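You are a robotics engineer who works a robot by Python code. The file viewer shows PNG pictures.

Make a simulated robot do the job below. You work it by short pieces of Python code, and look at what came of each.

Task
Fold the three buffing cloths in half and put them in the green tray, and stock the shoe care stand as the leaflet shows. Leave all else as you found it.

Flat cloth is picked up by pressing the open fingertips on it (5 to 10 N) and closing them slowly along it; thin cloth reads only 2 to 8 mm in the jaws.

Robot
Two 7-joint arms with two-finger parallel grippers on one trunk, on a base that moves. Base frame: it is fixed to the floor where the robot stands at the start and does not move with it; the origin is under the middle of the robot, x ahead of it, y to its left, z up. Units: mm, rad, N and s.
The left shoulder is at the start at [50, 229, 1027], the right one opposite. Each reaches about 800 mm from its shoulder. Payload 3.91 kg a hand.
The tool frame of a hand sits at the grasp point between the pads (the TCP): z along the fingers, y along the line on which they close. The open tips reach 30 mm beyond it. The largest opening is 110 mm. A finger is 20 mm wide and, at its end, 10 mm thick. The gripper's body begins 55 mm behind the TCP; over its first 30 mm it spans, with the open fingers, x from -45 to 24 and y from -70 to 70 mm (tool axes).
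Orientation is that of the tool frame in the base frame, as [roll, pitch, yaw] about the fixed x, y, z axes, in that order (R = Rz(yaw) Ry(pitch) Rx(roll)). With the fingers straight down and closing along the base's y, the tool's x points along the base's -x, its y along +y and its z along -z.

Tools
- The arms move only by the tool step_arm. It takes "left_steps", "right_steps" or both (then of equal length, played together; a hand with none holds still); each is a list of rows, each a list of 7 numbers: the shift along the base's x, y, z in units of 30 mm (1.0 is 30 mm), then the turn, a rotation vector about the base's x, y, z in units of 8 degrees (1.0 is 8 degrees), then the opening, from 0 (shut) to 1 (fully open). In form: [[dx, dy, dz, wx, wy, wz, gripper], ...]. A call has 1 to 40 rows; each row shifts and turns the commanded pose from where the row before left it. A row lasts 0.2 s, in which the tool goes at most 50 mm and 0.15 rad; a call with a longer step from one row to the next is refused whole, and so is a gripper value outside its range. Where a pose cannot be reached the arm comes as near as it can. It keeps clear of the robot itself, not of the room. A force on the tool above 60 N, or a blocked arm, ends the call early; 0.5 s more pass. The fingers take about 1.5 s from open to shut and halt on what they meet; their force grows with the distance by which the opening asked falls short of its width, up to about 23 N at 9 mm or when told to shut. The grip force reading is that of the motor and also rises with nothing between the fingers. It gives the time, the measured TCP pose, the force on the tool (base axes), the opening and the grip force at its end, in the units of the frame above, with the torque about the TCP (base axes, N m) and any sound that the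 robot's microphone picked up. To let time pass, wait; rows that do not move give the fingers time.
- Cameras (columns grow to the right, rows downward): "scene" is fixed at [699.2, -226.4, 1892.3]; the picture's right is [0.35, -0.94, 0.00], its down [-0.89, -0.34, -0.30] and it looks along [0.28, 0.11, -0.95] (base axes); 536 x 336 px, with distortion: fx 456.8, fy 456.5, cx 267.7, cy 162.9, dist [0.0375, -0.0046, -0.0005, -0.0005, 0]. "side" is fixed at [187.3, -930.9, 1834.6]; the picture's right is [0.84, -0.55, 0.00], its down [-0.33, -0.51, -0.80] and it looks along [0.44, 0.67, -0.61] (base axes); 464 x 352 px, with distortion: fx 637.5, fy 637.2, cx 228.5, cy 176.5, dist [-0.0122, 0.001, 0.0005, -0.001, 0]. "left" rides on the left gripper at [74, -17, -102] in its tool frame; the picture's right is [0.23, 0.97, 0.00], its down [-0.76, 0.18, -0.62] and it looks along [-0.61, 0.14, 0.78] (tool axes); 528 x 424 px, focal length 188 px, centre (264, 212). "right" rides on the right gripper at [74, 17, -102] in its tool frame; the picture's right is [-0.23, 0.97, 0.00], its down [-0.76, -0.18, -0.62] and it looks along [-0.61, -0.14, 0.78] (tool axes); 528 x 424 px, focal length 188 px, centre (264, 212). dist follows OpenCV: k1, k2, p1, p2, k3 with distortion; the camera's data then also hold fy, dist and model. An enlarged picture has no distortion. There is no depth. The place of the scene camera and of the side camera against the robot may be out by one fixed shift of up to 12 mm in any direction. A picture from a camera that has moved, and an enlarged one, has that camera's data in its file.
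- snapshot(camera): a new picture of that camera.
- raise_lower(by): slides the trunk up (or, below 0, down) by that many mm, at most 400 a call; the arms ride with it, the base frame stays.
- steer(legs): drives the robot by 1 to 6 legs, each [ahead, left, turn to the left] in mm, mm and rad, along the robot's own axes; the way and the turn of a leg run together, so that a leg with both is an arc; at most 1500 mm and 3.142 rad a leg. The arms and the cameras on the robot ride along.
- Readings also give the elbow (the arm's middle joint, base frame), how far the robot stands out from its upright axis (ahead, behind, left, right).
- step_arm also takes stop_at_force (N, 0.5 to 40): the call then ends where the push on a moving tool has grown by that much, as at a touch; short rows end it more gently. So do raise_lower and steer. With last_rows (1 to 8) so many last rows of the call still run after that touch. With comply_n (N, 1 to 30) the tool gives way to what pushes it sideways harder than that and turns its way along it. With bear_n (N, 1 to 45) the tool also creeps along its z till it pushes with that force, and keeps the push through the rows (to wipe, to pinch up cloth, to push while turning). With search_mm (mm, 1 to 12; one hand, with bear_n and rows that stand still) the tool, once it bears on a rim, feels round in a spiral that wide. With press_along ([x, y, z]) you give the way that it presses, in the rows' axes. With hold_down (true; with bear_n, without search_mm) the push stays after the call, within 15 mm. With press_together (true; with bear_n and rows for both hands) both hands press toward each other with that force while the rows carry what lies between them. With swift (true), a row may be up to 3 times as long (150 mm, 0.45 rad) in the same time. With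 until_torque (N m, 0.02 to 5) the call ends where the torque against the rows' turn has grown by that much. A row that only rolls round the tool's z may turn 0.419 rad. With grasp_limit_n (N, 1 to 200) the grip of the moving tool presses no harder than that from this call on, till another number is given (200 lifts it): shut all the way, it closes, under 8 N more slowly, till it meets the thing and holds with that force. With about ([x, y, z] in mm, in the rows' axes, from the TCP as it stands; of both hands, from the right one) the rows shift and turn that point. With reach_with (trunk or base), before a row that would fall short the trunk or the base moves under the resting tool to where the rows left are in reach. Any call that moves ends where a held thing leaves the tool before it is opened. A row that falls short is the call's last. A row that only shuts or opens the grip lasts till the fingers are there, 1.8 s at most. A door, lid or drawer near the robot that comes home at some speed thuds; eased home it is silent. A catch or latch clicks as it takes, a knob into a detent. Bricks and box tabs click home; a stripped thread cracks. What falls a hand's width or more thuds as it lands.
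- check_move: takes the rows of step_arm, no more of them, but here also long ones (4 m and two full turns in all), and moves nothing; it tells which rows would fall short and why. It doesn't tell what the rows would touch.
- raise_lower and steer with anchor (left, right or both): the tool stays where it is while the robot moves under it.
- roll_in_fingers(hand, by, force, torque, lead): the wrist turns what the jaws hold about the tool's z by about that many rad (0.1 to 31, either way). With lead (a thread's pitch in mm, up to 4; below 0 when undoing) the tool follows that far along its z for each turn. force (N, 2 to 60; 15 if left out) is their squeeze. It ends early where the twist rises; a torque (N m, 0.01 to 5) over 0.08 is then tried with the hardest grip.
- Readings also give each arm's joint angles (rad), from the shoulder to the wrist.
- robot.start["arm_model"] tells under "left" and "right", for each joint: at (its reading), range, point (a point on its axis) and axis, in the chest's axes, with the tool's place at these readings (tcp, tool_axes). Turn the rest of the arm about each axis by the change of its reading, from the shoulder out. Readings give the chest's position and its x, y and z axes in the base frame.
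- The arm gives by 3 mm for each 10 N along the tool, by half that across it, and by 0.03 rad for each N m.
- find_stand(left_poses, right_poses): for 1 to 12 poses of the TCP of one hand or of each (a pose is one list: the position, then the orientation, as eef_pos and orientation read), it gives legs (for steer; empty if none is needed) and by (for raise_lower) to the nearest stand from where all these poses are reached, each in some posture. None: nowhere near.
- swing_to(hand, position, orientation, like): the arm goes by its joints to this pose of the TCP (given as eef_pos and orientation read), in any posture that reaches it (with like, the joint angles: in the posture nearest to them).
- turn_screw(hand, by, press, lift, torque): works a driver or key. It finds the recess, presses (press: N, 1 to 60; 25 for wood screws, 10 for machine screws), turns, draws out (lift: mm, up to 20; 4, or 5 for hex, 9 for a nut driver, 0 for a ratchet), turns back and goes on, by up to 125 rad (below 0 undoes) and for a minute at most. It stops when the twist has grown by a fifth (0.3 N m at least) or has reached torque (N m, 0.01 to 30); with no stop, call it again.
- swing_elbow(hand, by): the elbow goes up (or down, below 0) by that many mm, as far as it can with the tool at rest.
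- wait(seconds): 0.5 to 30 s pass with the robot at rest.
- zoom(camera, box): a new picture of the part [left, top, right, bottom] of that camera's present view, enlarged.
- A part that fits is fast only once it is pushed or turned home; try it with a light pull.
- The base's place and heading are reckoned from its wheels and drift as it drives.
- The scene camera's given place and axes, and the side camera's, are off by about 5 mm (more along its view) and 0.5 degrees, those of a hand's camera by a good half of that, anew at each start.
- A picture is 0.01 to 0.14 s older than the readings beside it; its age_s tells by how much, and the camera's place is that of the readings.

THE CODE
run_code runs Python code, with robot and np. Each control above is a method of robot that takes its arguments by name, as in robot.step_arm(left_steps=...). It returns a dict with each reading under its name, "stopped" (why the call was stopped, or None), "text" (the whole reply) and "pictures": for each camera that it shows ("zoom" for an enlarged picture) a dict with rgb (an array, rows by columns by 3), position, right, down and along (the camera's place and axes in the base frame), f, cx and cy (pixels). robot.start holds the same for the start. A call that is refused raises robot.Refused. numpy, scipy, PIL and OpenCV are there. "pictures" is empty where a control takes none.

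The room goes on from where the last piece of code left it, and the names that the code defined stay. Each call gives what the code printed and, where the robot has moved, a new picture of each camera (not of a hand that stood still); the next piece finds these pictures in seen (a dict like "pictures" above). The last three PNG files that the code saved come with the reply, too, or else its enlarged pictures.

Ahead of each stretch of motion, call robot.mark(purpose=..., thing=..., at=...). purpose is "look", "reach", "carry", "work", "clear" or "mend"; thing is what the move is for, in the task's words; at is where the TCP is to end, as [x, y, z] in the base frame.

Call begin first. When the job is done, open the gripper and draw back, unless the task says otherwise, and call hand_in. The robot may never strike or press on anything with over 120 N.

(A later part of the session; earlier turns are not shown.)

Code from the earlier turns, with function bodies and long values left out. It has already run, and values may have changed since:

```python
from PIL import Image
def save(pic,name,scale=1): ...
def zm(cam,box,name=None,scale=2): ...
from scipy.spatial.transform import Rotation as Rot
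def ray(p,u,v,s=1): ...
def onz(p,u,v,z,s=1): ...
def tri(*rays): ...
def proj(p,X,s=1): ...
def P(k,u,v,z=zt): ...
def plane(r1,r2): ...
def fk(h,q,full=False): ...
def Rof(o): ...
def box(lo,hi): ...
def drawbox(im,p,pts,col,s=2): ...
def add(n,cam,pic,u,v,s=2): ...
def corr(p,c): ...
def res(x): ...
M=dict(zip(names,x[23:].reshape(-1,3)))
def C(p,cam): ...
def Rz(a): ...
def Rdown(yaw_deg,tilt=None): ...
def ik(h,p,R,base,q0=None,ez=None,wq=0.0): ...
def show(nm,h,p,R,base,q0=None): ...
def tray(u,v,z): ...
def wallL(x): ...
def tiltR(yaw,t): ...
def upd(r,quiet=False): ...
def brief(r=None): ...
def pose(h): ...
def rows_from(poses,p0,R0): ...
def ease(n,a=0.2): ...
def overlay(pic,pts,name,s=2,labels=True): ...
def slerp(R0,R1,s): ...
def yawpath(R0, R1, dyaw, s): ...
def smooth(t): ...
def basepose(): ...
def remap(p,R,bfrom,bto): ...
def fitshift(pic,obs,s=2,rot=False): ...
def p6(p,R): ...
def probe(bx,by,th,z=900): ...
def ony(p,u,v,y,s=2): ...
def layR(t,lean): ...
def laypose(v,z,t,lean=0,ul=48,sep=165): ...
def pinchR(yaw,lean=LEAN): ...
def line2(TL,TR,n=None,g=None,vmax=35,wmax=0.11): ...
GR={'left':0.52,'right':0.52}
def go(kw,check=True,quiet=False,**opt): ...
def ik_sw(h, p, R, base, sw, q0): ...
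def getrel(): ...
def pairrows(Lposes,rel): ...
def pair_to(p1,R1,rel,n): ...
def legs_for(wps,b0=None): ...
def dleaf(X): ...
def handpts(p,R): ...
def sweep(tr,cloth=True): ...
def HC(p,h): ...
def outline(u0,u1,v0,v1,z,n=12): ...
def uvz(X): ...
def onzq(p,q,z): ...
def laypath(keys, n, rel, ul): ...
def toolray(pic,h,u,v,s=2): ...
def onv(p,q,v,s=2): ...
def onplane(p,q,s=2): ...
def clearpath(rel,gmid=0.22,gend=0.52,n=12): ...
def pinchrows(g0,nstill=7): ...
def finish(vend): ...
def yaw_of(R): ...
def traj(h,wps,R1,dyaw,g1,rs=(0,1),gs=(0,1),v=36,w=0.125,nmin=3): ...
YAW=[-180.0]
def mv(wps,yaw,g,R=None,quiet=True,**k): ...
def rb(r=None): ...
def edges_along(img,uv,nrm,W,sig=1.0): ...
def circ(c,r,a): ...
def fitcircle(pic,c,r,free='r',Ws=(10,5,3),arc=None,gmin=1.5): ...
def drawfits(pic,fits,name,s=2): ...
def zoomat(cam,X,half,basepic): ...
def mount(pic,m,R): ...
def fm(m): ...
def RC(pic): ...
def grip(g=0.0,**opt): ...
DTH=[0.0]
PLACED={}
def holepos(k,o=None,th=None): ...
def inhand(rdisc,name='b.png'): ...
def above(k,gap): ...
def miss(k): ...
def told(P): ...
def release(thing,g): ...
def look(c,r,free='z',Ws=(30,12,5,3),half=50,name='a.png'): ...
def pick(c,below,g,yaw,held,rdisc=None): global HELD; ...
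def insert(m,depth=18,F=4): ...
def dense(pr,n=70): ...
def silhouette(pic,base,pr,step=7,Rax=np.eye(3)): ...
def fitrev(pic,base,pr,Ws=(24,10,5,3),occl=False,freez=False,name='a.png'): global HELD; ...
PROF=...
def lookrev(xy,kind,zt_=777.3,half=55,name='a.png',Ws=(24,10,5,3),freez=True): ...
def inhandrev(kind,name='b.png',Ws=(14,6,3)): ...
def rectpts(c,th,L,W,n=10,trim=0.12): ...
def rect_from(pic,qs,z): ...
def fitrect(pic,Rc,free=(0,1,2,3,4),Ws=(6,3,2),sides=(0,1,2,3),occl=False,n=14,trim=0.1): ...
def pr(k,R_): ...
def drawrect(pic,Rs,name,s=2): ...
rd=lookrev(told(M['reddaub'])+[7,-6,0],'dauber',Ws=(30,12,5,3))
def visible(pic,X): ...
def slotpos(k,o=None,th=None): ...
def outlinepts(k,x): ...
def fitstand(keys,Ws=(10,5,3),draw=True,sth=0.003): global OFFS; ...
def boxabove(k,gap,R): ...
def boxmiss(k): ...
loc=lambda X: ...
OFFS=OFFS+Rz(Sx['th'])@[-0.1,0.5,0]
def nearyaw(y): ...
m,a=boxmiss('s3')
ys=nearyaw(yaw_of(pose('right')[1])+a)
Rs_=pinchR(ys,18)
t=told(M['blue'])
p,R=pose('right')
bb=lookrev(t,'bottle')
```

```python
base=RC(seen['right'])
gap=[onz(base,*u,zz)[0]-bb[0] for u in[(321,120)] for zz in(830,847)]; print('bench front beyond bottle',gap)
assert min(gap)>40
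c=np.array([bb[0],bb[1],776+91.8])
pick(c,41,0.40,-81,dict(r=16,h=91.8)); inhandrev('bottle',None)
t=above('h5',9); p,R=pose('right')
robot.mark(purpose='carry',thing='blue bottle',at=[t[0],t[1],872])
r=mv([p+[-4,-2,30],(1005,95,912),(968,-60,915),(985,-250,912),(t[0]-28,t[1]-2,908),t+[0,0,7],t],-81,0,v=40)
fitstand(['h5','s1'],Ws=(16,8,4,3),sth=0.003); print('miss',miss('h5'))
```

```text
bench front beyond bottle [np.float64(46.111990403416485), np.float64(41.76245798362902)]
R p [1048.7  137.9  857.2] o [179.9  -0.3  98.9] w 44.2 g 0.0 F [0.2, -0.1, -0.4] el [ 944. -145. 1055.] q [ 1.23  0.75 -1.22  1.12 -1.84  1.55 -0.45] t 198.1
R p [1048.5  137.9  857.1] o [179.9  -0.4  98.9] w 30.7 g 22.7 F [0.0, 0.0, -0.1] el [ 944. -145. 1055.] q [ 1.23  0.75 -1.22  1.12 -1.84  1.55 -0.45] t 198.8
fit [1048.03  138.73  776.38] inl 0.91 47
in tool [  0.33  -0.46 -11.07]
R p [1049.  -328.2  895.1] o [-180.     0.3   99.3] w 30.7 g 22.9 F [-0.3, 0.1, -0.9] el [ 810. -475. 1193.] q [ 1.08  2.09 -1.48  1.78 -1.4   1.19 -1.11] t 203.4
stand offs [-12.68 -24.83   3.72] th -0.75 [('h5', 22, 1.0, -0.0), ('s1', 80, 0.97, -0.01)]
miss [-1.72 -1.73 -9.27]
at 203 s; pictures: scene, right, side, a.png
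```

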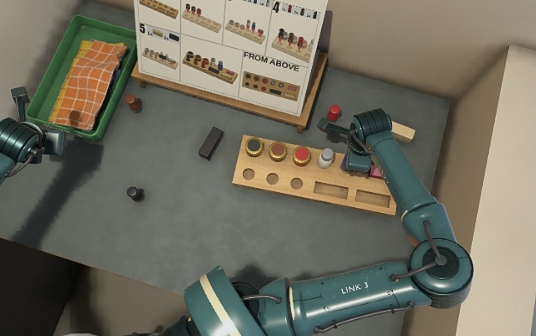

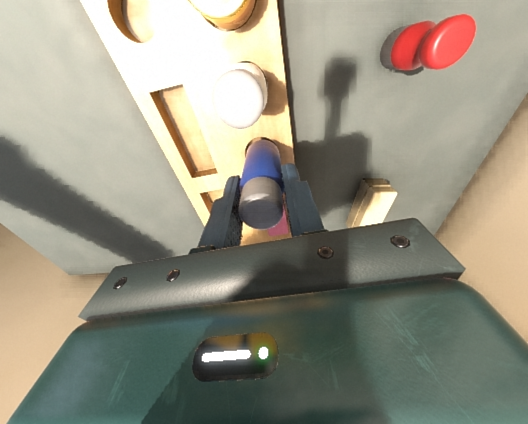

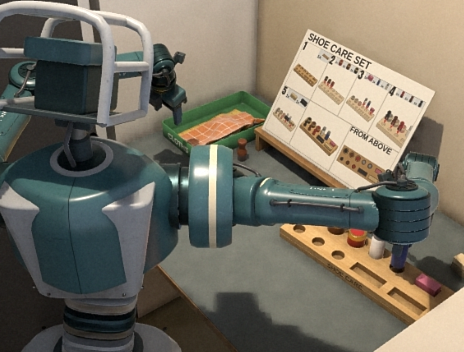

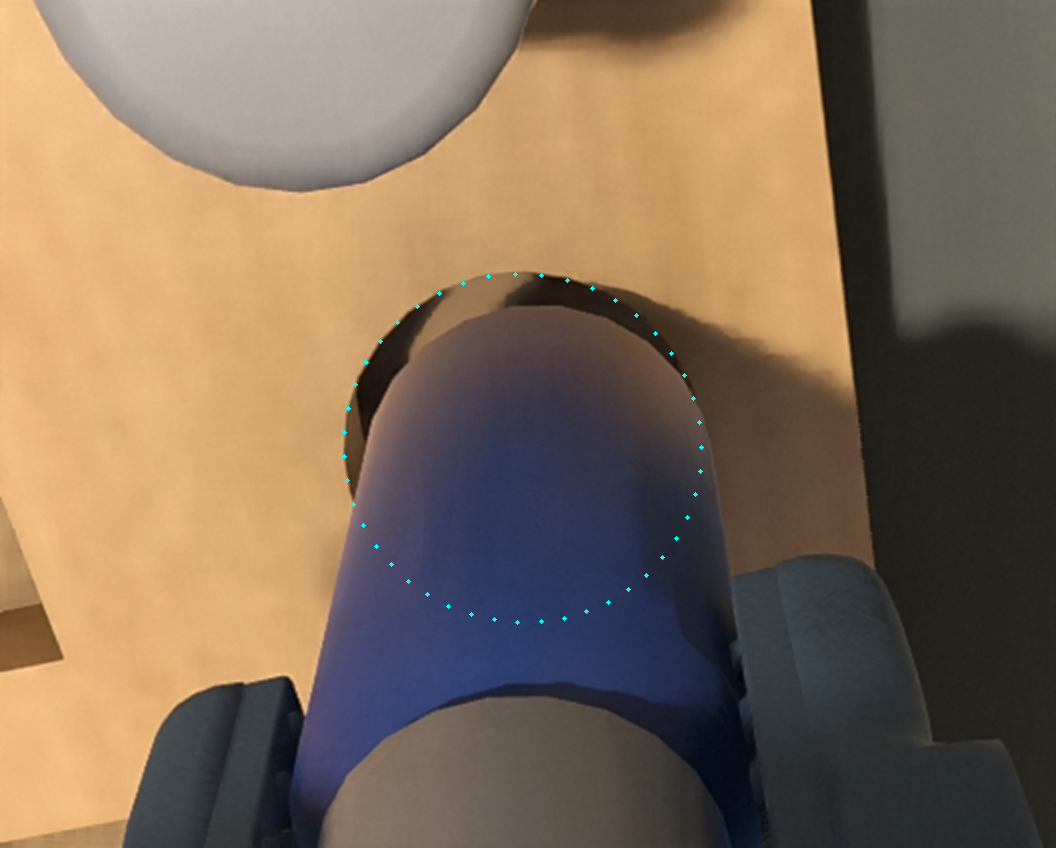

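```python
d=insert(miss('h5'))
if d>12.5:
    release('blue bottle',0.40); HELD=None; PLACED['h5']=(16,78)
    p,R=pose('right'); t=np.array([rd[0]-1,rd[1],900])
    robot.mark(purpose='reach',thing='red dauber',at=[t[0],t[1],831])
    kw=traj('right',[p+[0,0,40],p+[25,2,62],(1140,-285,925),t],Rdown(-176),-95,0.40,rs=(0.22,0.8))
    P_,R_=pose('right'); dm=1e9
    for row in kw['right_steps']:
        P_=P_+30*np.array(row[:3]); R_=Rot.from_rotvec(np.radians(8)*np.array(row[3:6])).as_matrix()@R_
        dm=min(dm,min(dleaf(x-OFFS) for x in handpts(P_,R_)))
    print('leaflet room',dm)
    if dm>8:
        r=go(kw,quiet=True); YAW[0]=-176; rb(r); rd=lookrev(rd,'dauber',zt_=775.5)
```

```text
stopped
R p [1047.2 -330.1  870.3] o [-180.     0.3   99.2] w 30.7 g 22.7 F [-0.3, 0.0, 0.1] el [ 816. -471. 1190.] q [ 1.07  2.06 -1.55  1.77 -1.42  1.11 -1.1 ] t 205.6
depth below rim 15.5
R p [1047.2 -330.2  870.2] o [-180.     0.3   99.2] w 43.7 g 0.1 F [-0.3, -0.1, -0.3] el [ 816. -472. 1190.] q [ 1.07  2.06 -1.55  1.77 -1.42  1.11 -1.1 ] t 206.1
leaflet room 13.105669973893278
R p [1171.6 -254.8  900.4] o [179.9   0.1   3.9] w 43.7 g 0.1 F [-0.3, 0.1, 0.0] el [ 908. -391. 1134.] q [ 0.89  1.62 -1.07  1.21 -1.48  1.42  0.47] t 212.2
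fit [1171.63 -255.27  773.67] inl 0.90 81
at 212 s; pictures: scene, right, side, a.png
```

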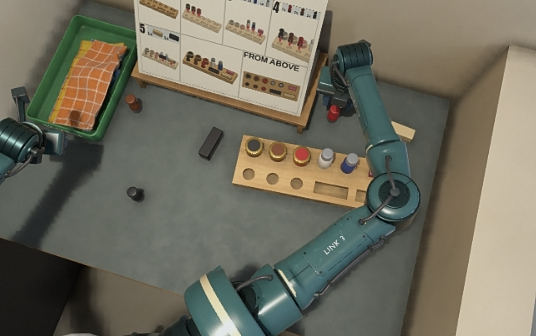

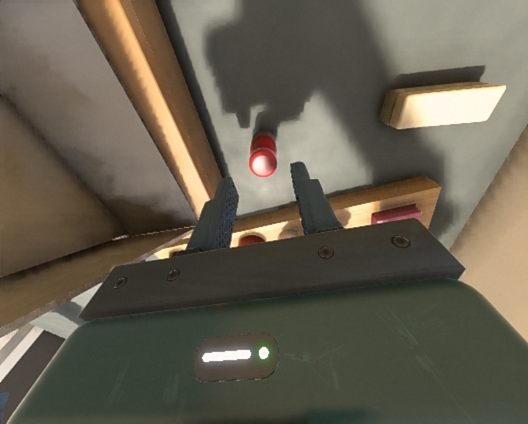

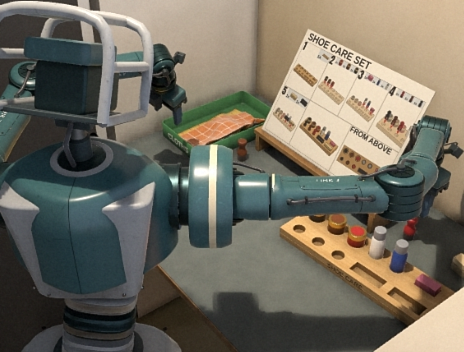

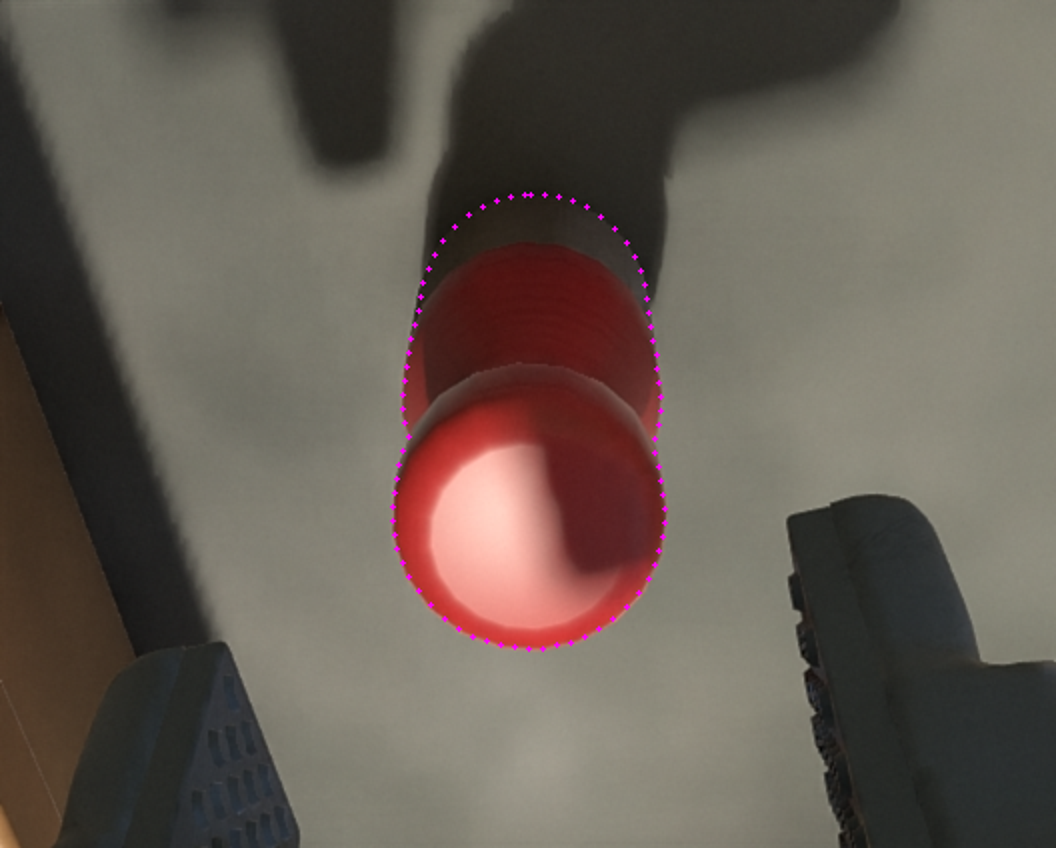

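```python
c=np.array([rd[0]+0.5,rd[1],775.5+65.5])
pick(c,41,0.38,-176,dict(r=14,h=65.5)); inhandrev('dauber')
YAW0=YAW[0]; YAW[0]=-171; t=above('g3',9); YAW[0]=YAW0; p,R=pose('right')
robot.mark(purpose='carry',thing='red dauber',at=[t[0],t[1],845])
r=mv([p+[0,-3,45],p+[-25,-8,108],(1060,-248,956),(t[0]+12,t[1]-4,940),t+[0,0,25],t],-171,0,v=38)
fitstand(['g3','g2'],Ws=(16,8,4,3),sth=0.003); print('miss',miss('g3'))
```

```text
R p [1171.8 -255.7  829.5] o [180.   -0.2   3.9] w 43.7 g 0.0 F [-0.6, 0.2, -0.3] el [ 915. -379. 1118.] q [ 0.79  1.56 -1.16  1.16 -1.42  1.22  0.45] t 213.4
R p [1171.8 -255.4  829.5] o [180.   -0.3   4.2] w 26.9 g 22.5 F [-0.2, 0.1, 0.0] el [ 915. -379. 1118.] q [ 0.79  1.56 -1.16  1.16 -1.42  1.22  0.45] t 214.1
fit [1171.69 -255.77  773.47] inl 0.90 42
in tool [-0.41  0.32 -9.47]
R p [ 964.8 -225.3  869.9] o [180.    0.2   8.8] w 26.9 g 22.7 F [-0.3, 0.2, -0.4] el [ 834. -456. 1199.] q [ 0.92  2.01 -1.38  2.16 -1.57  1.09  0.97] t 217.2
stand offs [ -8.95 -23.9    4.  ] th -1.22 [('g3', 45, 0.91, -0.01), ('g2', 85, 1.0, 0.01)]
miss [ 3.66  1.45 -8.49]
at 217 s; pictures: scene, right, side, b.png, a.png
```

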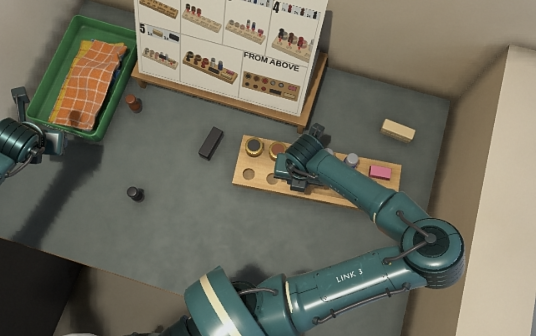

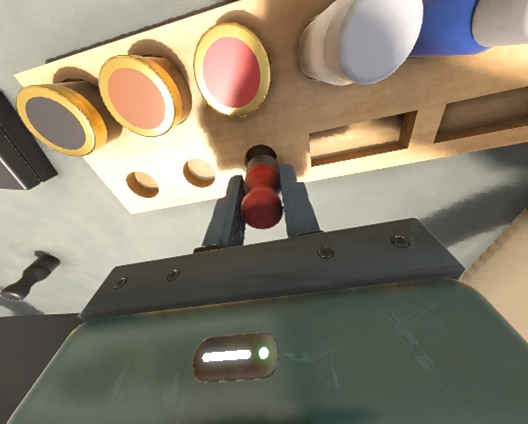

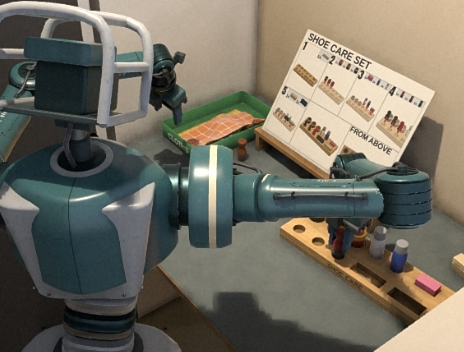

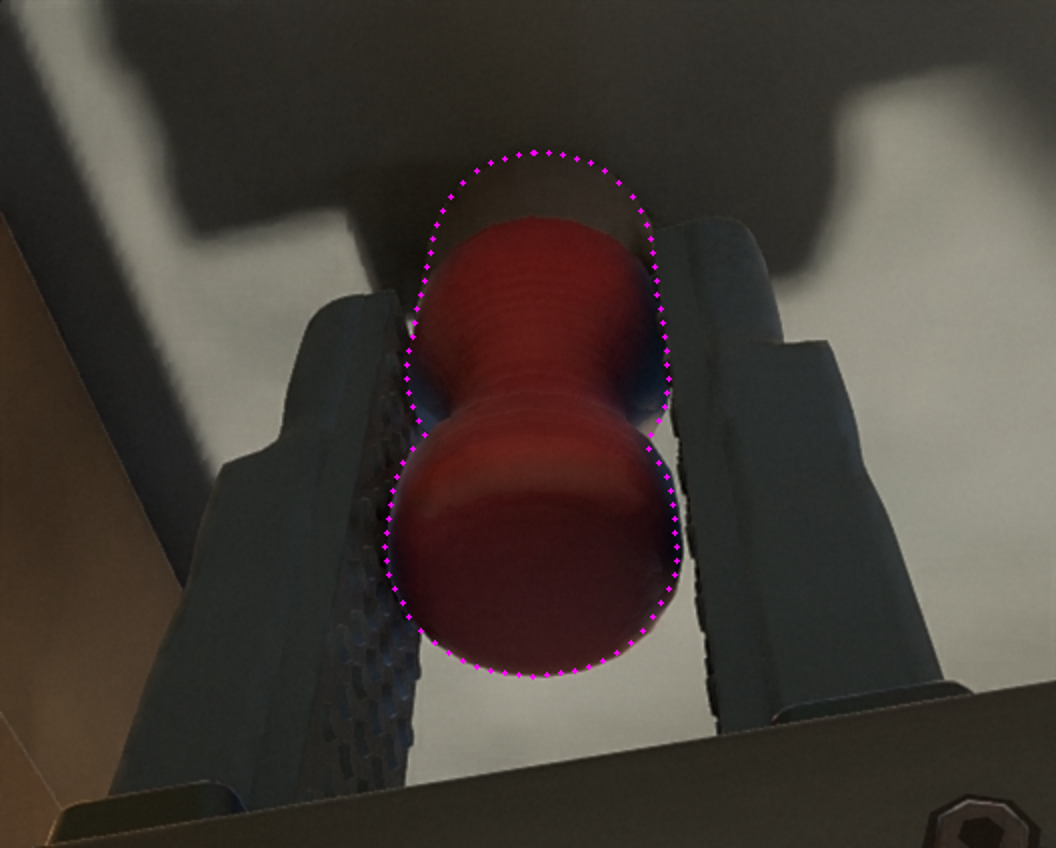

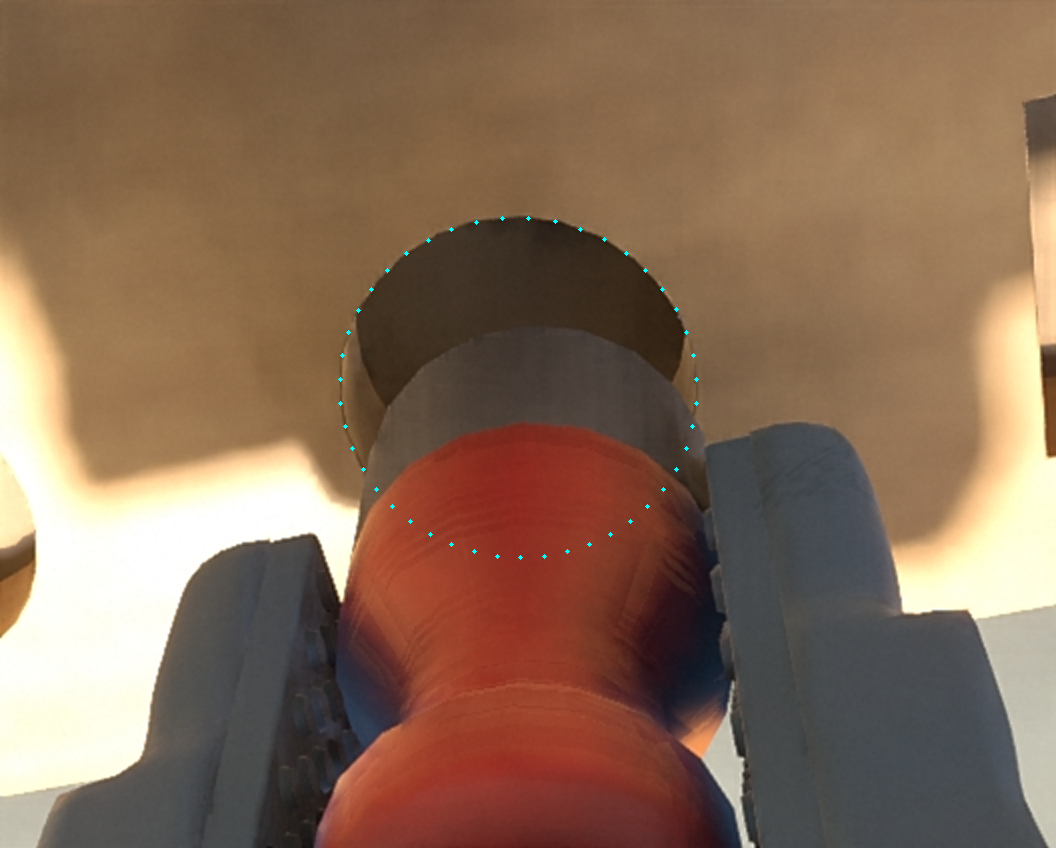

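```python
def insert(m,depth=18,F=4):
    total=-m[2]+depth-2; n=int(np.ceil(total/4)); g=GR['right']
    rows=[[m[0]/30,m[1]/30,-2/30,0,0,0,g]]+[[0,0,-total/n/30,0,0,0,g]]*n
    rows=[[float(x) for x in r] for r in rows]
    z0=pose('right')[0][2]; r=go(dict(right_steps=rows),check=False,quiet=True,stop_at_force=F); print('stopped' if r['stopped'] else 'no stop'); rb()
    d=z0-pose('right')[0][2]+m[2]; print('depth below rim %.1f'%d); return d
d=insert(miss('g3'),depth=20)
if d>12.5:
    release('red dauber',0.38); HELD=None; PLACED['g3']=(14,51)
    t=told(M['browndaub'])+[3,-4,0]; p,R=pose('right'); print(t)
    robot.mark(purpose='reach',thing='brown dauber',at=[t[0],t[1],830])
    r=mv([p+[0,0,42],p+[-3,40,70],(985,60,915),(t[0]-5,t[1]-3,898)],-84,0.38,rs=(0.15,0.85),v=42)
    bd=lookrev(t,'dauber',zt_=775.5)
```

```text
stopped
R p [ 968.9 -223.7  843.3] o [180.    0.2   8.8] w 26.9 g 22.7 F [-0.4, 0.0, 0.2] el [ 847. -448. 1191.] q [ 0.89  1.96 -1.43  2.12 -1.62  1.02  0.99] t 219.6
depth below rim 18.1
R p [ 968.8 -223.7  843.2] o [180.    0.2   8.8] w 42.0 g 0.1 F [-0.3, 0.0, 0.0] el [ 847. -448. 1191.] q [ 0.89  1.96 -1.43  2.12 -1.62  1.02  0.99] t 220.1
[1030.36  232.4   838.38]
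R p [1025.6  229.5  897.2] o [-180.     0.1   96. ] w 42.0 g 0.2 F [-0.2, 0.0, -0.4] el [ 906.  -46. 1076.] q [ 1.37  0.42 -1.19  0.73 -1.92  1.63 -0.45] t 224.7
fit [1033.57  234.8   774.45] inl 0.83 77
at 225 s; pictures: scene, right, side, a.png
```

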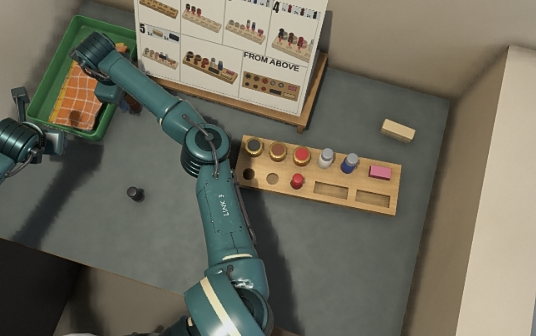

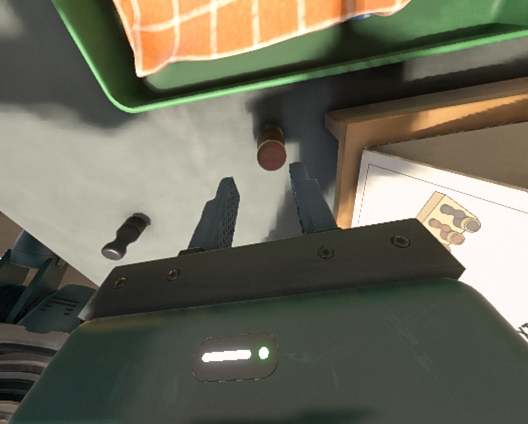

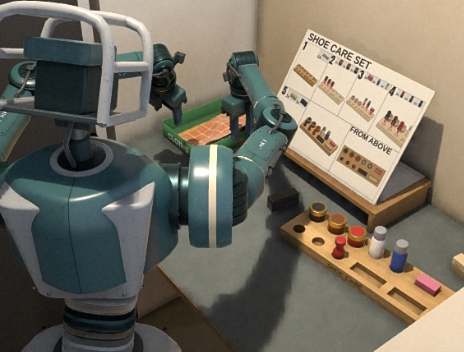

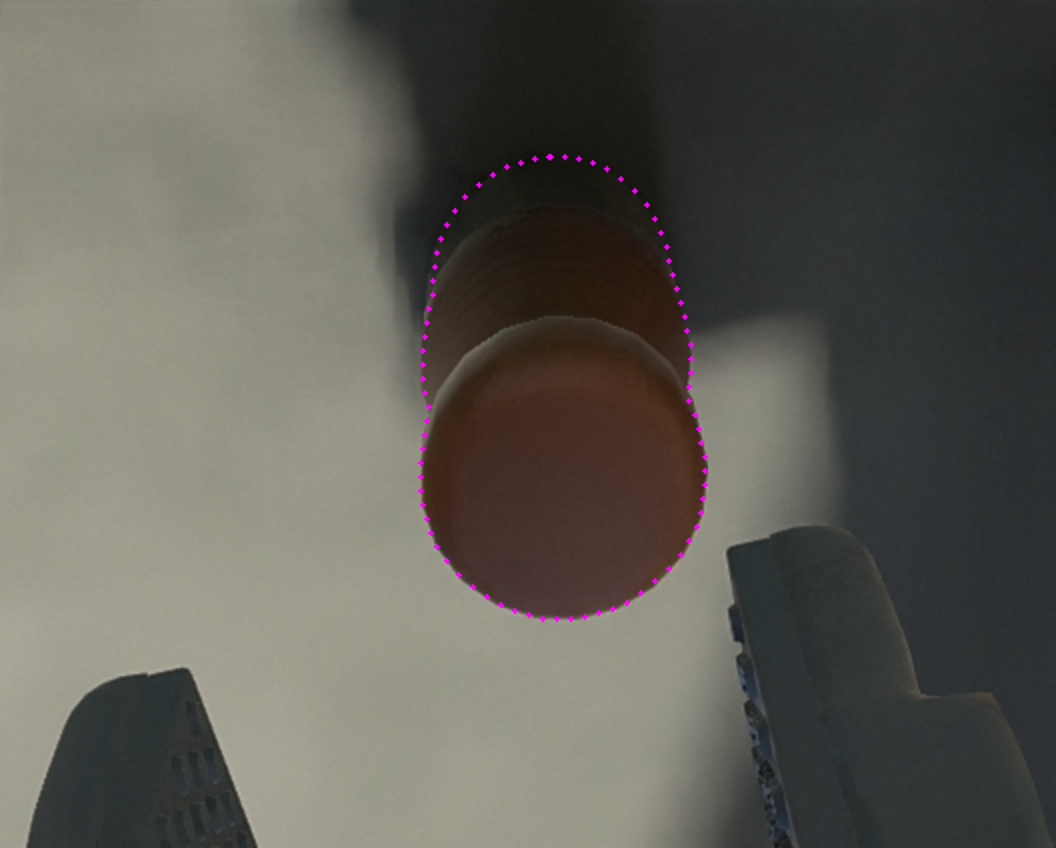

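```python
print(pose('right'), YAW, HELD, PLACED, bd, OFFS, DTH)
```

```text
(array([1025.6,  229.5,  897.2]), array([[-0.11,  0.99,  0.  ],
       [ 0.99,  0.11, -0.  ],
       [-0.  ,  0.  , -1.  ]])) [-84] None {'h1': (21, 32), 'h2': (21, 32), 'h3': (21, 32), 'h4': (16, 78), 's3': (0, 16), 'h5': (16, 78), 'g3': (14, 51)} [1033.57  234.8   774.45] [ -8.95 -23.9    4.  ] [np.float64(-0.021255831999288703)]
at 225 s; pictures: none, as the robot has not moved
```

```python
bd2=lookrev(bd[:2],'dauber',zt_=775.5,Ws=(10,5,3)); print(bd2)
Image.fromarray(robot.snapshot(camera='right')['pictures']['right']['rgb']).resize((1056,848)).save('c.png')
print(PROF['dauber'])
```

```text
fit [1033.58  234.92  774.68] inl 0.88 77
[1033.58  234.92  774.68]
[(13, 0), (13.8, 1.2), (13.8, 19), (14, 20), (14, 31), (12, 37), (8.8, 43), (8.8, 47), (11.8, 52), (13, 55), (13, 61), (11.8, 64), (8.5, 65.5)]
at 225 s; pictures: a.png, c.png
```

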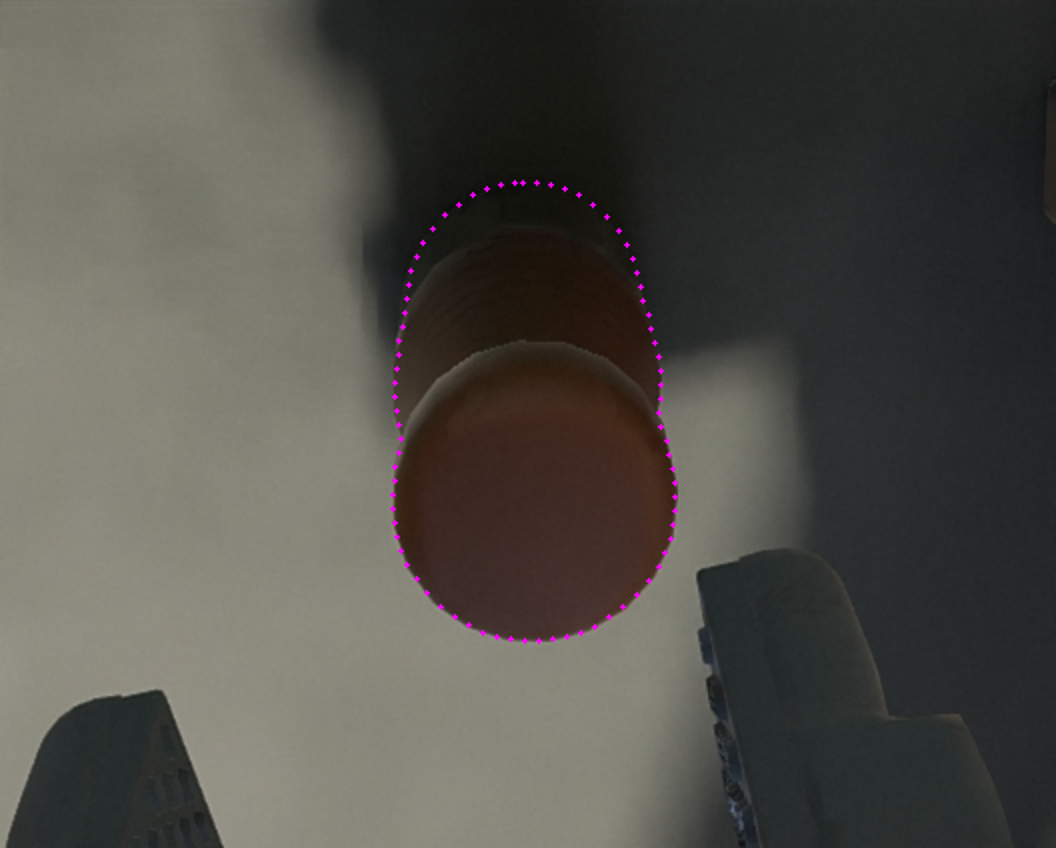

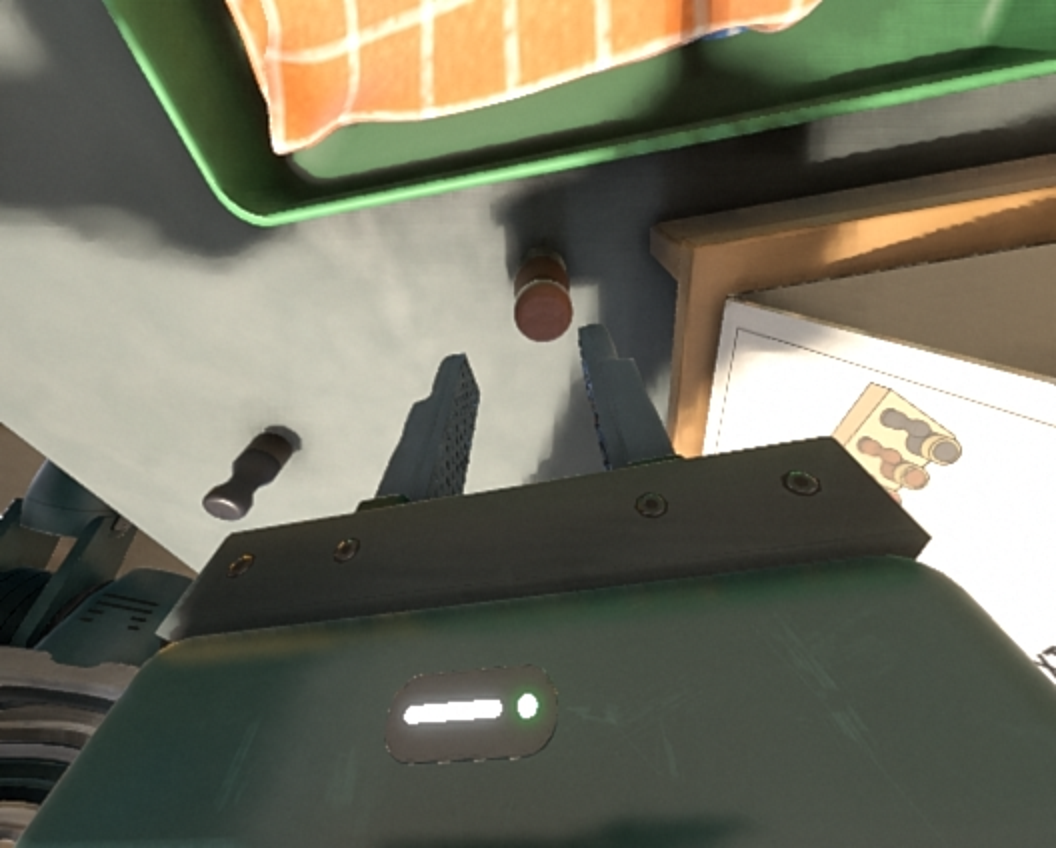

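```python
c=[bd2[0],bd2[1],775.5+65.5]
robot.mark(purpose='reach',thing='brown dauber',at=[float(c[0]),float(c[1]),830.])
pick(c,41,0.38,-84,dict(r=14,h=65.5)); inhandrev('dauber')
print(holepos('g2'),holepos('g1'),holepos('g3'),holepos('h2'))
```

```text
R p [1033.4  235.4  830.7] o [-180.    -0.1   96.1] w 42.0 g 0.1 F [-0.2, 0.2, -0.1] el [ 883.  -23. 1056.] q [ 1.31  0.31 -1.21  0.5  -1.93  1.48 -0.57] t 226.0
R p [1033.5  235.1  830.4] o [-180.    -0.1   96.1] w 26.9 g 22.9 F [-0.1, 0.4, 0.1] el [ 884.  -24. 1055.] q [ 1.31  0.32 -1.21  0.5  -1.93  1.48 -0.57] t 226.7
fit [1033.02  234.89  775.33] inl 0.90 31
in tool [ -0.27  -0.52 -10.43]
[ 959.66 -164.72  805.38] [ 951.22 -105.25  805.35] [ 967.93 -224.24  805.39] [1025.21 -155.59  805.38]
at 227 s; pictures: scene, right, side, b.png
```

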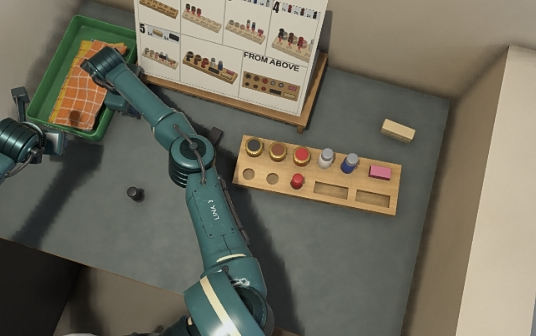

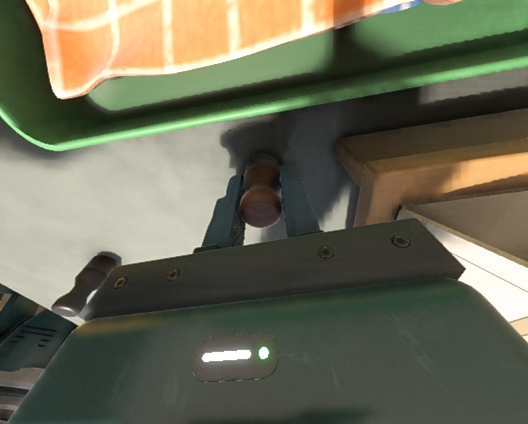

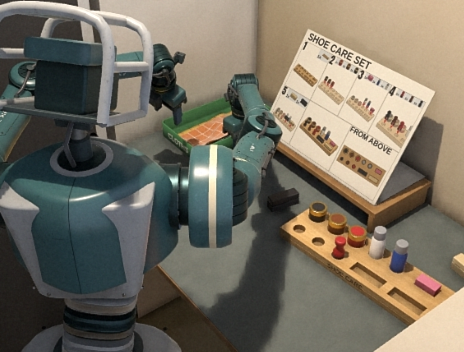

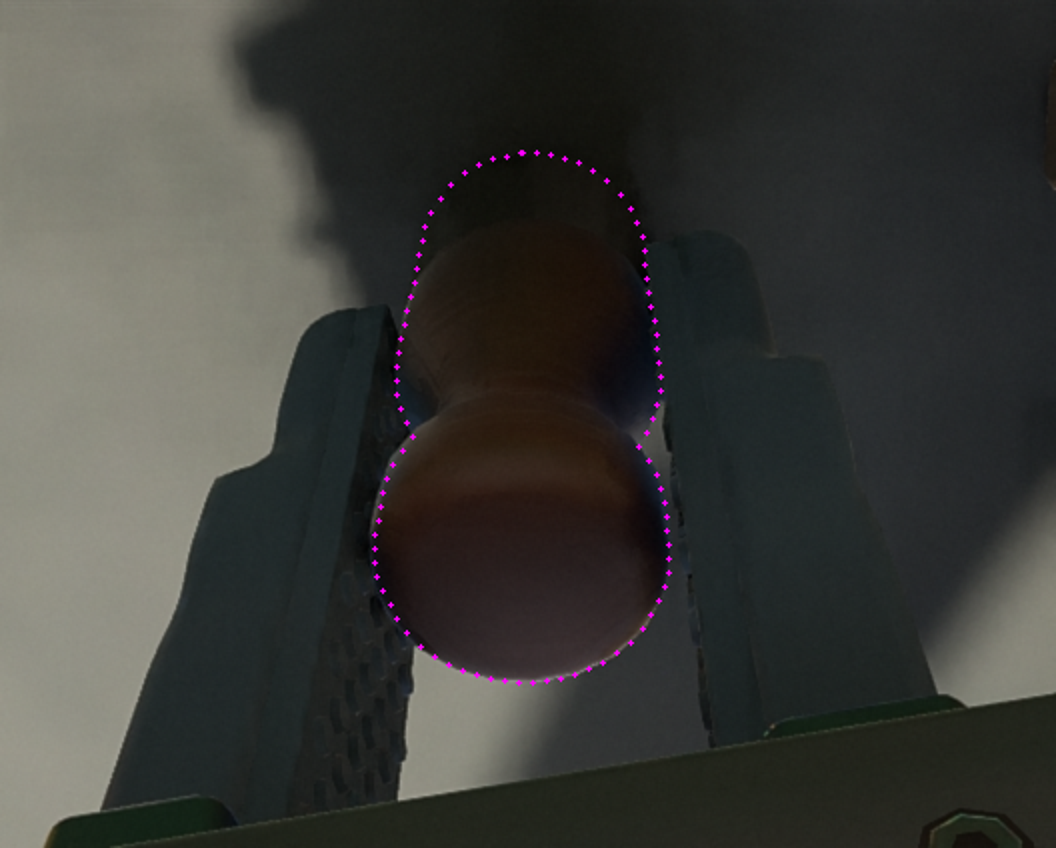

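```python
y0=YAW[0]; YAW[0]=-171; t=above('g2',9); YAW[0]=y0; print(t)
robot.mark(purpose='carry',thing='brown dauber',at=[float(x) for x in t-[0,0,27]])
r=mv([[1028,232,862],[985,170,897],[950,0,902],[955,-140,897],[t[0],t[1],t[2]+12],t],-171,0,rs=(0.2,0.8))
if r is not None and not r['stopped']:
    pics=fitstand(['g2','g1'],Ws=(16,8,4,3)); print(miss('g2')); inhandrev('dauber'); print(miss('g2'))
```

```text
[ 960.   -165.19  869.45]
R p [ 959.7 -165.8  869.5] o [-179.8    0.2    9.2] w 26.9 g 23.1 F [-0.3, 0.0, -0.4] el [ 873. -427. 1182.] q [ 0.78  1.85 -1.18  2.17 -1.6   1.15  1.16] t 232.1
stand offs [ -7.81 -24.32   4.22] th -1.32 [('g2', 41, 0.93, -0.01), ('g1', 76, 1.0, 0.0)]
[ 1.69  0.1  -8.83]
fit [ 960.78 -165.94  813.75] inl 0.88 41
in tool [ 1.21  0.51 -9.75]
[ 0.07  0.88 -8.15]
at 232 s; pictures: scene, right, side, a.png, b.png
```

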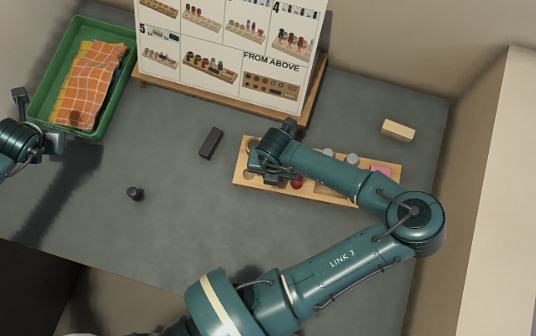

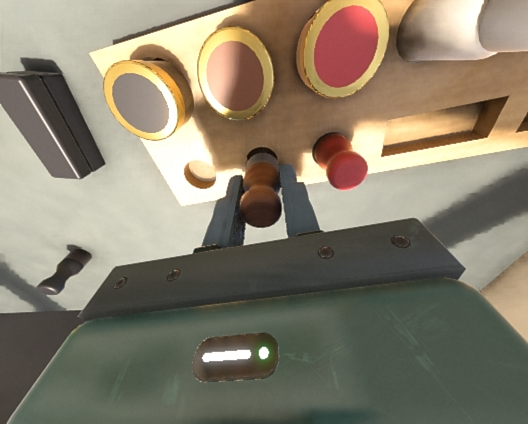

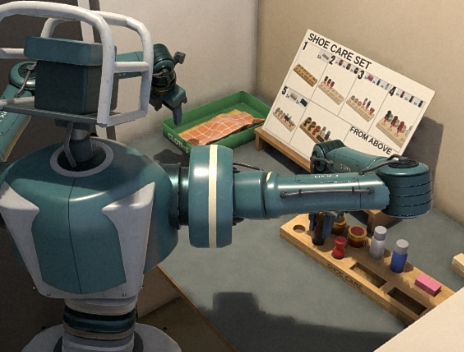

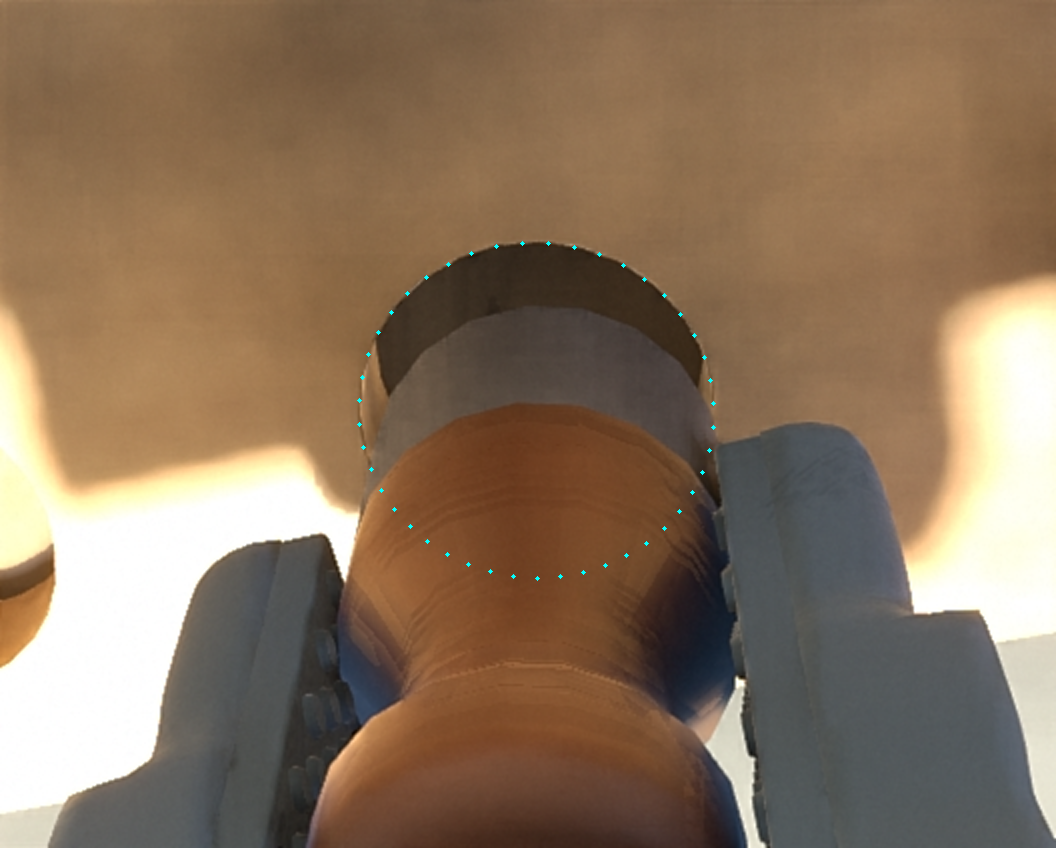

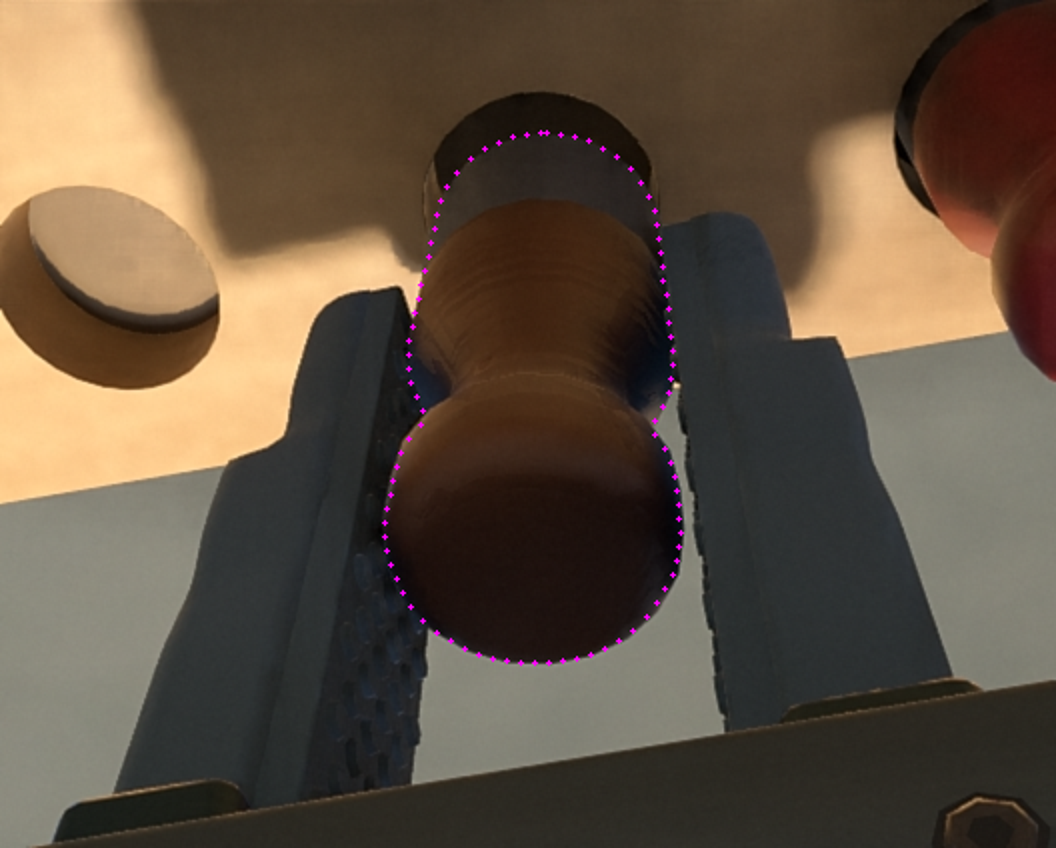

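```python
pics=fitstand(['g2','g1'],Ws=(6,4,3)); inhandrev('dauber',Ws=(8,5,3)); m=miss('g2'); print(m)
if np.linalg.norm(m[:2])<2.2:
    robot.mark(purpose='carry',thing='brown dauber',at=[float(x) for x in pose('right')[0]+[m[0],m[1],-26]])
    d=insert(m,depth=20)
```

```text
stand offs [ -7.82 -24.4    4.3 ] th -1.36 [('g2', 35, 1.0, -0.02), ('g1', 77, 1.0, -0.0)]
fit [ 960.7  -165.94  813.65] inl 0.88 42
in tool [ 1.13  0.5  -9.65]
[ 0.16  0.84 -7.97]
stopped
R p [ 959.7 -164.8  842.7] o [-179.7    0.1    9.2] w 26.9 g 22.9 F [-0.2, 0.3, 0.3] el [ 881. -420. 1173.] q [ 0.74  1.81 -1.22  2.14 -1.67  1.09  1.18] t 234.5
depth below rim 18.8
at 235 s; pictures: scene, right, side, a.png, b.png
```

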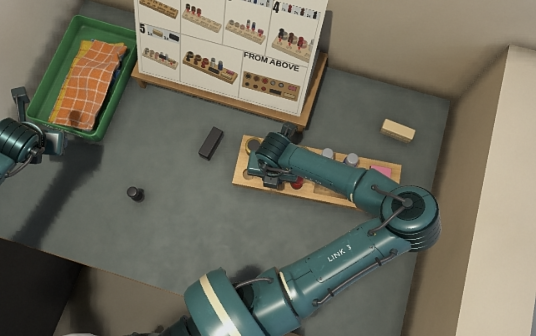

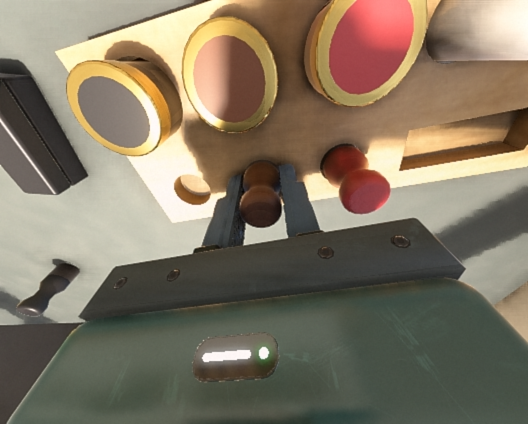

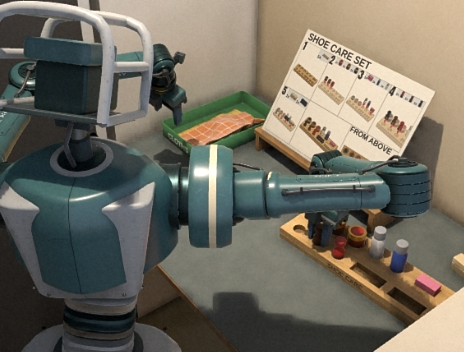

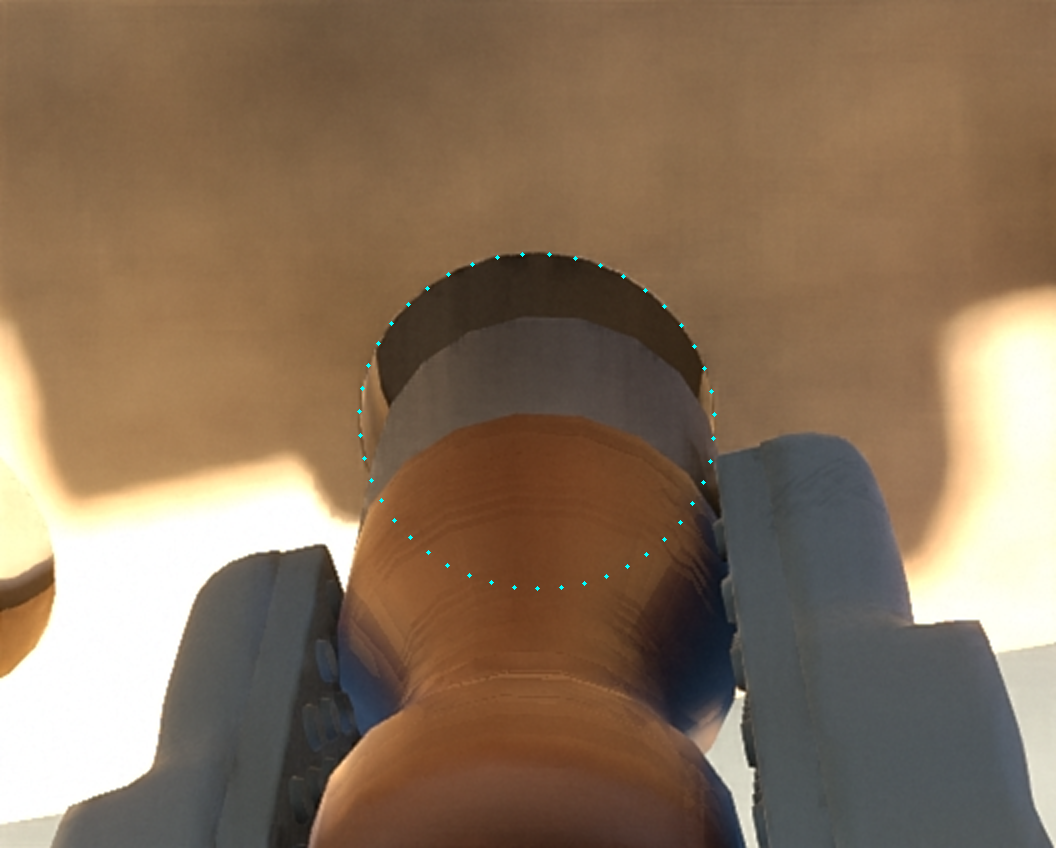

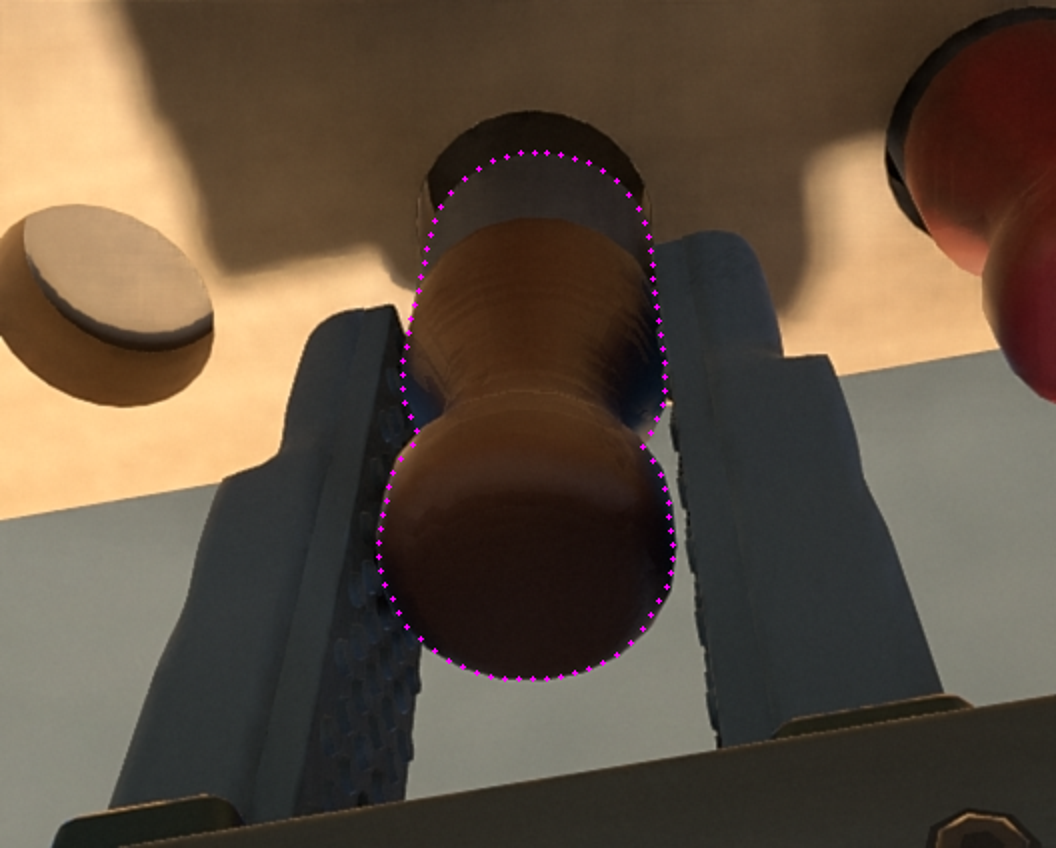

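```python
release('brown dauber',0.38); HELD=None; PLACED['g2']=(14,51)
print(pose('left')); kd=told(np.r_[M['blackdaub'][:2],775.5]); print(kd, M['blackdaub'])
p=pose('right')[0]
kw=traj('right',[[p[0],p[1],880],[p[0]-25,p[1]+50,915],[850,70,915],[kd[0]-4,kd[1]-2,897]],Rdown(-171),0,0.38)
print(robot.check_move(**kw)['text'])
kw=traj('right',[[p[0],p[1],880],[p[0]-25,p[1]+50,915],[850,70,915],[kd[0]-4,kd[1]-2,897],[kd[0],kd[1],830]],Rdown(-171),0,0.38)
print(robot.check_move(**kw)['text'])
```

```text
R p [ 959.7 -164.8  842.7] o [-179.7    0.1    9.2] w 42.0 g 0.1 F [-0.4, 0.5, -0.2] el [ 881. -420. 1173.] q [ 0.74  1.81 -1.22  2.14 -1.67  1.09  1.18] t 235.3
(array([841.2, 307.2, 972.3]), array([[ 0.93,  0.27,  0.23],
       [ 0.19, -0.93,  0.3 ],
       [ 0.3 , -0.24, -0.92]]))
[812.69 133.52 779.8 ] [812.74 153.21 835.36]
every row is in reach
every row is in reach
at 235 s; pictures: scene, right, side
```

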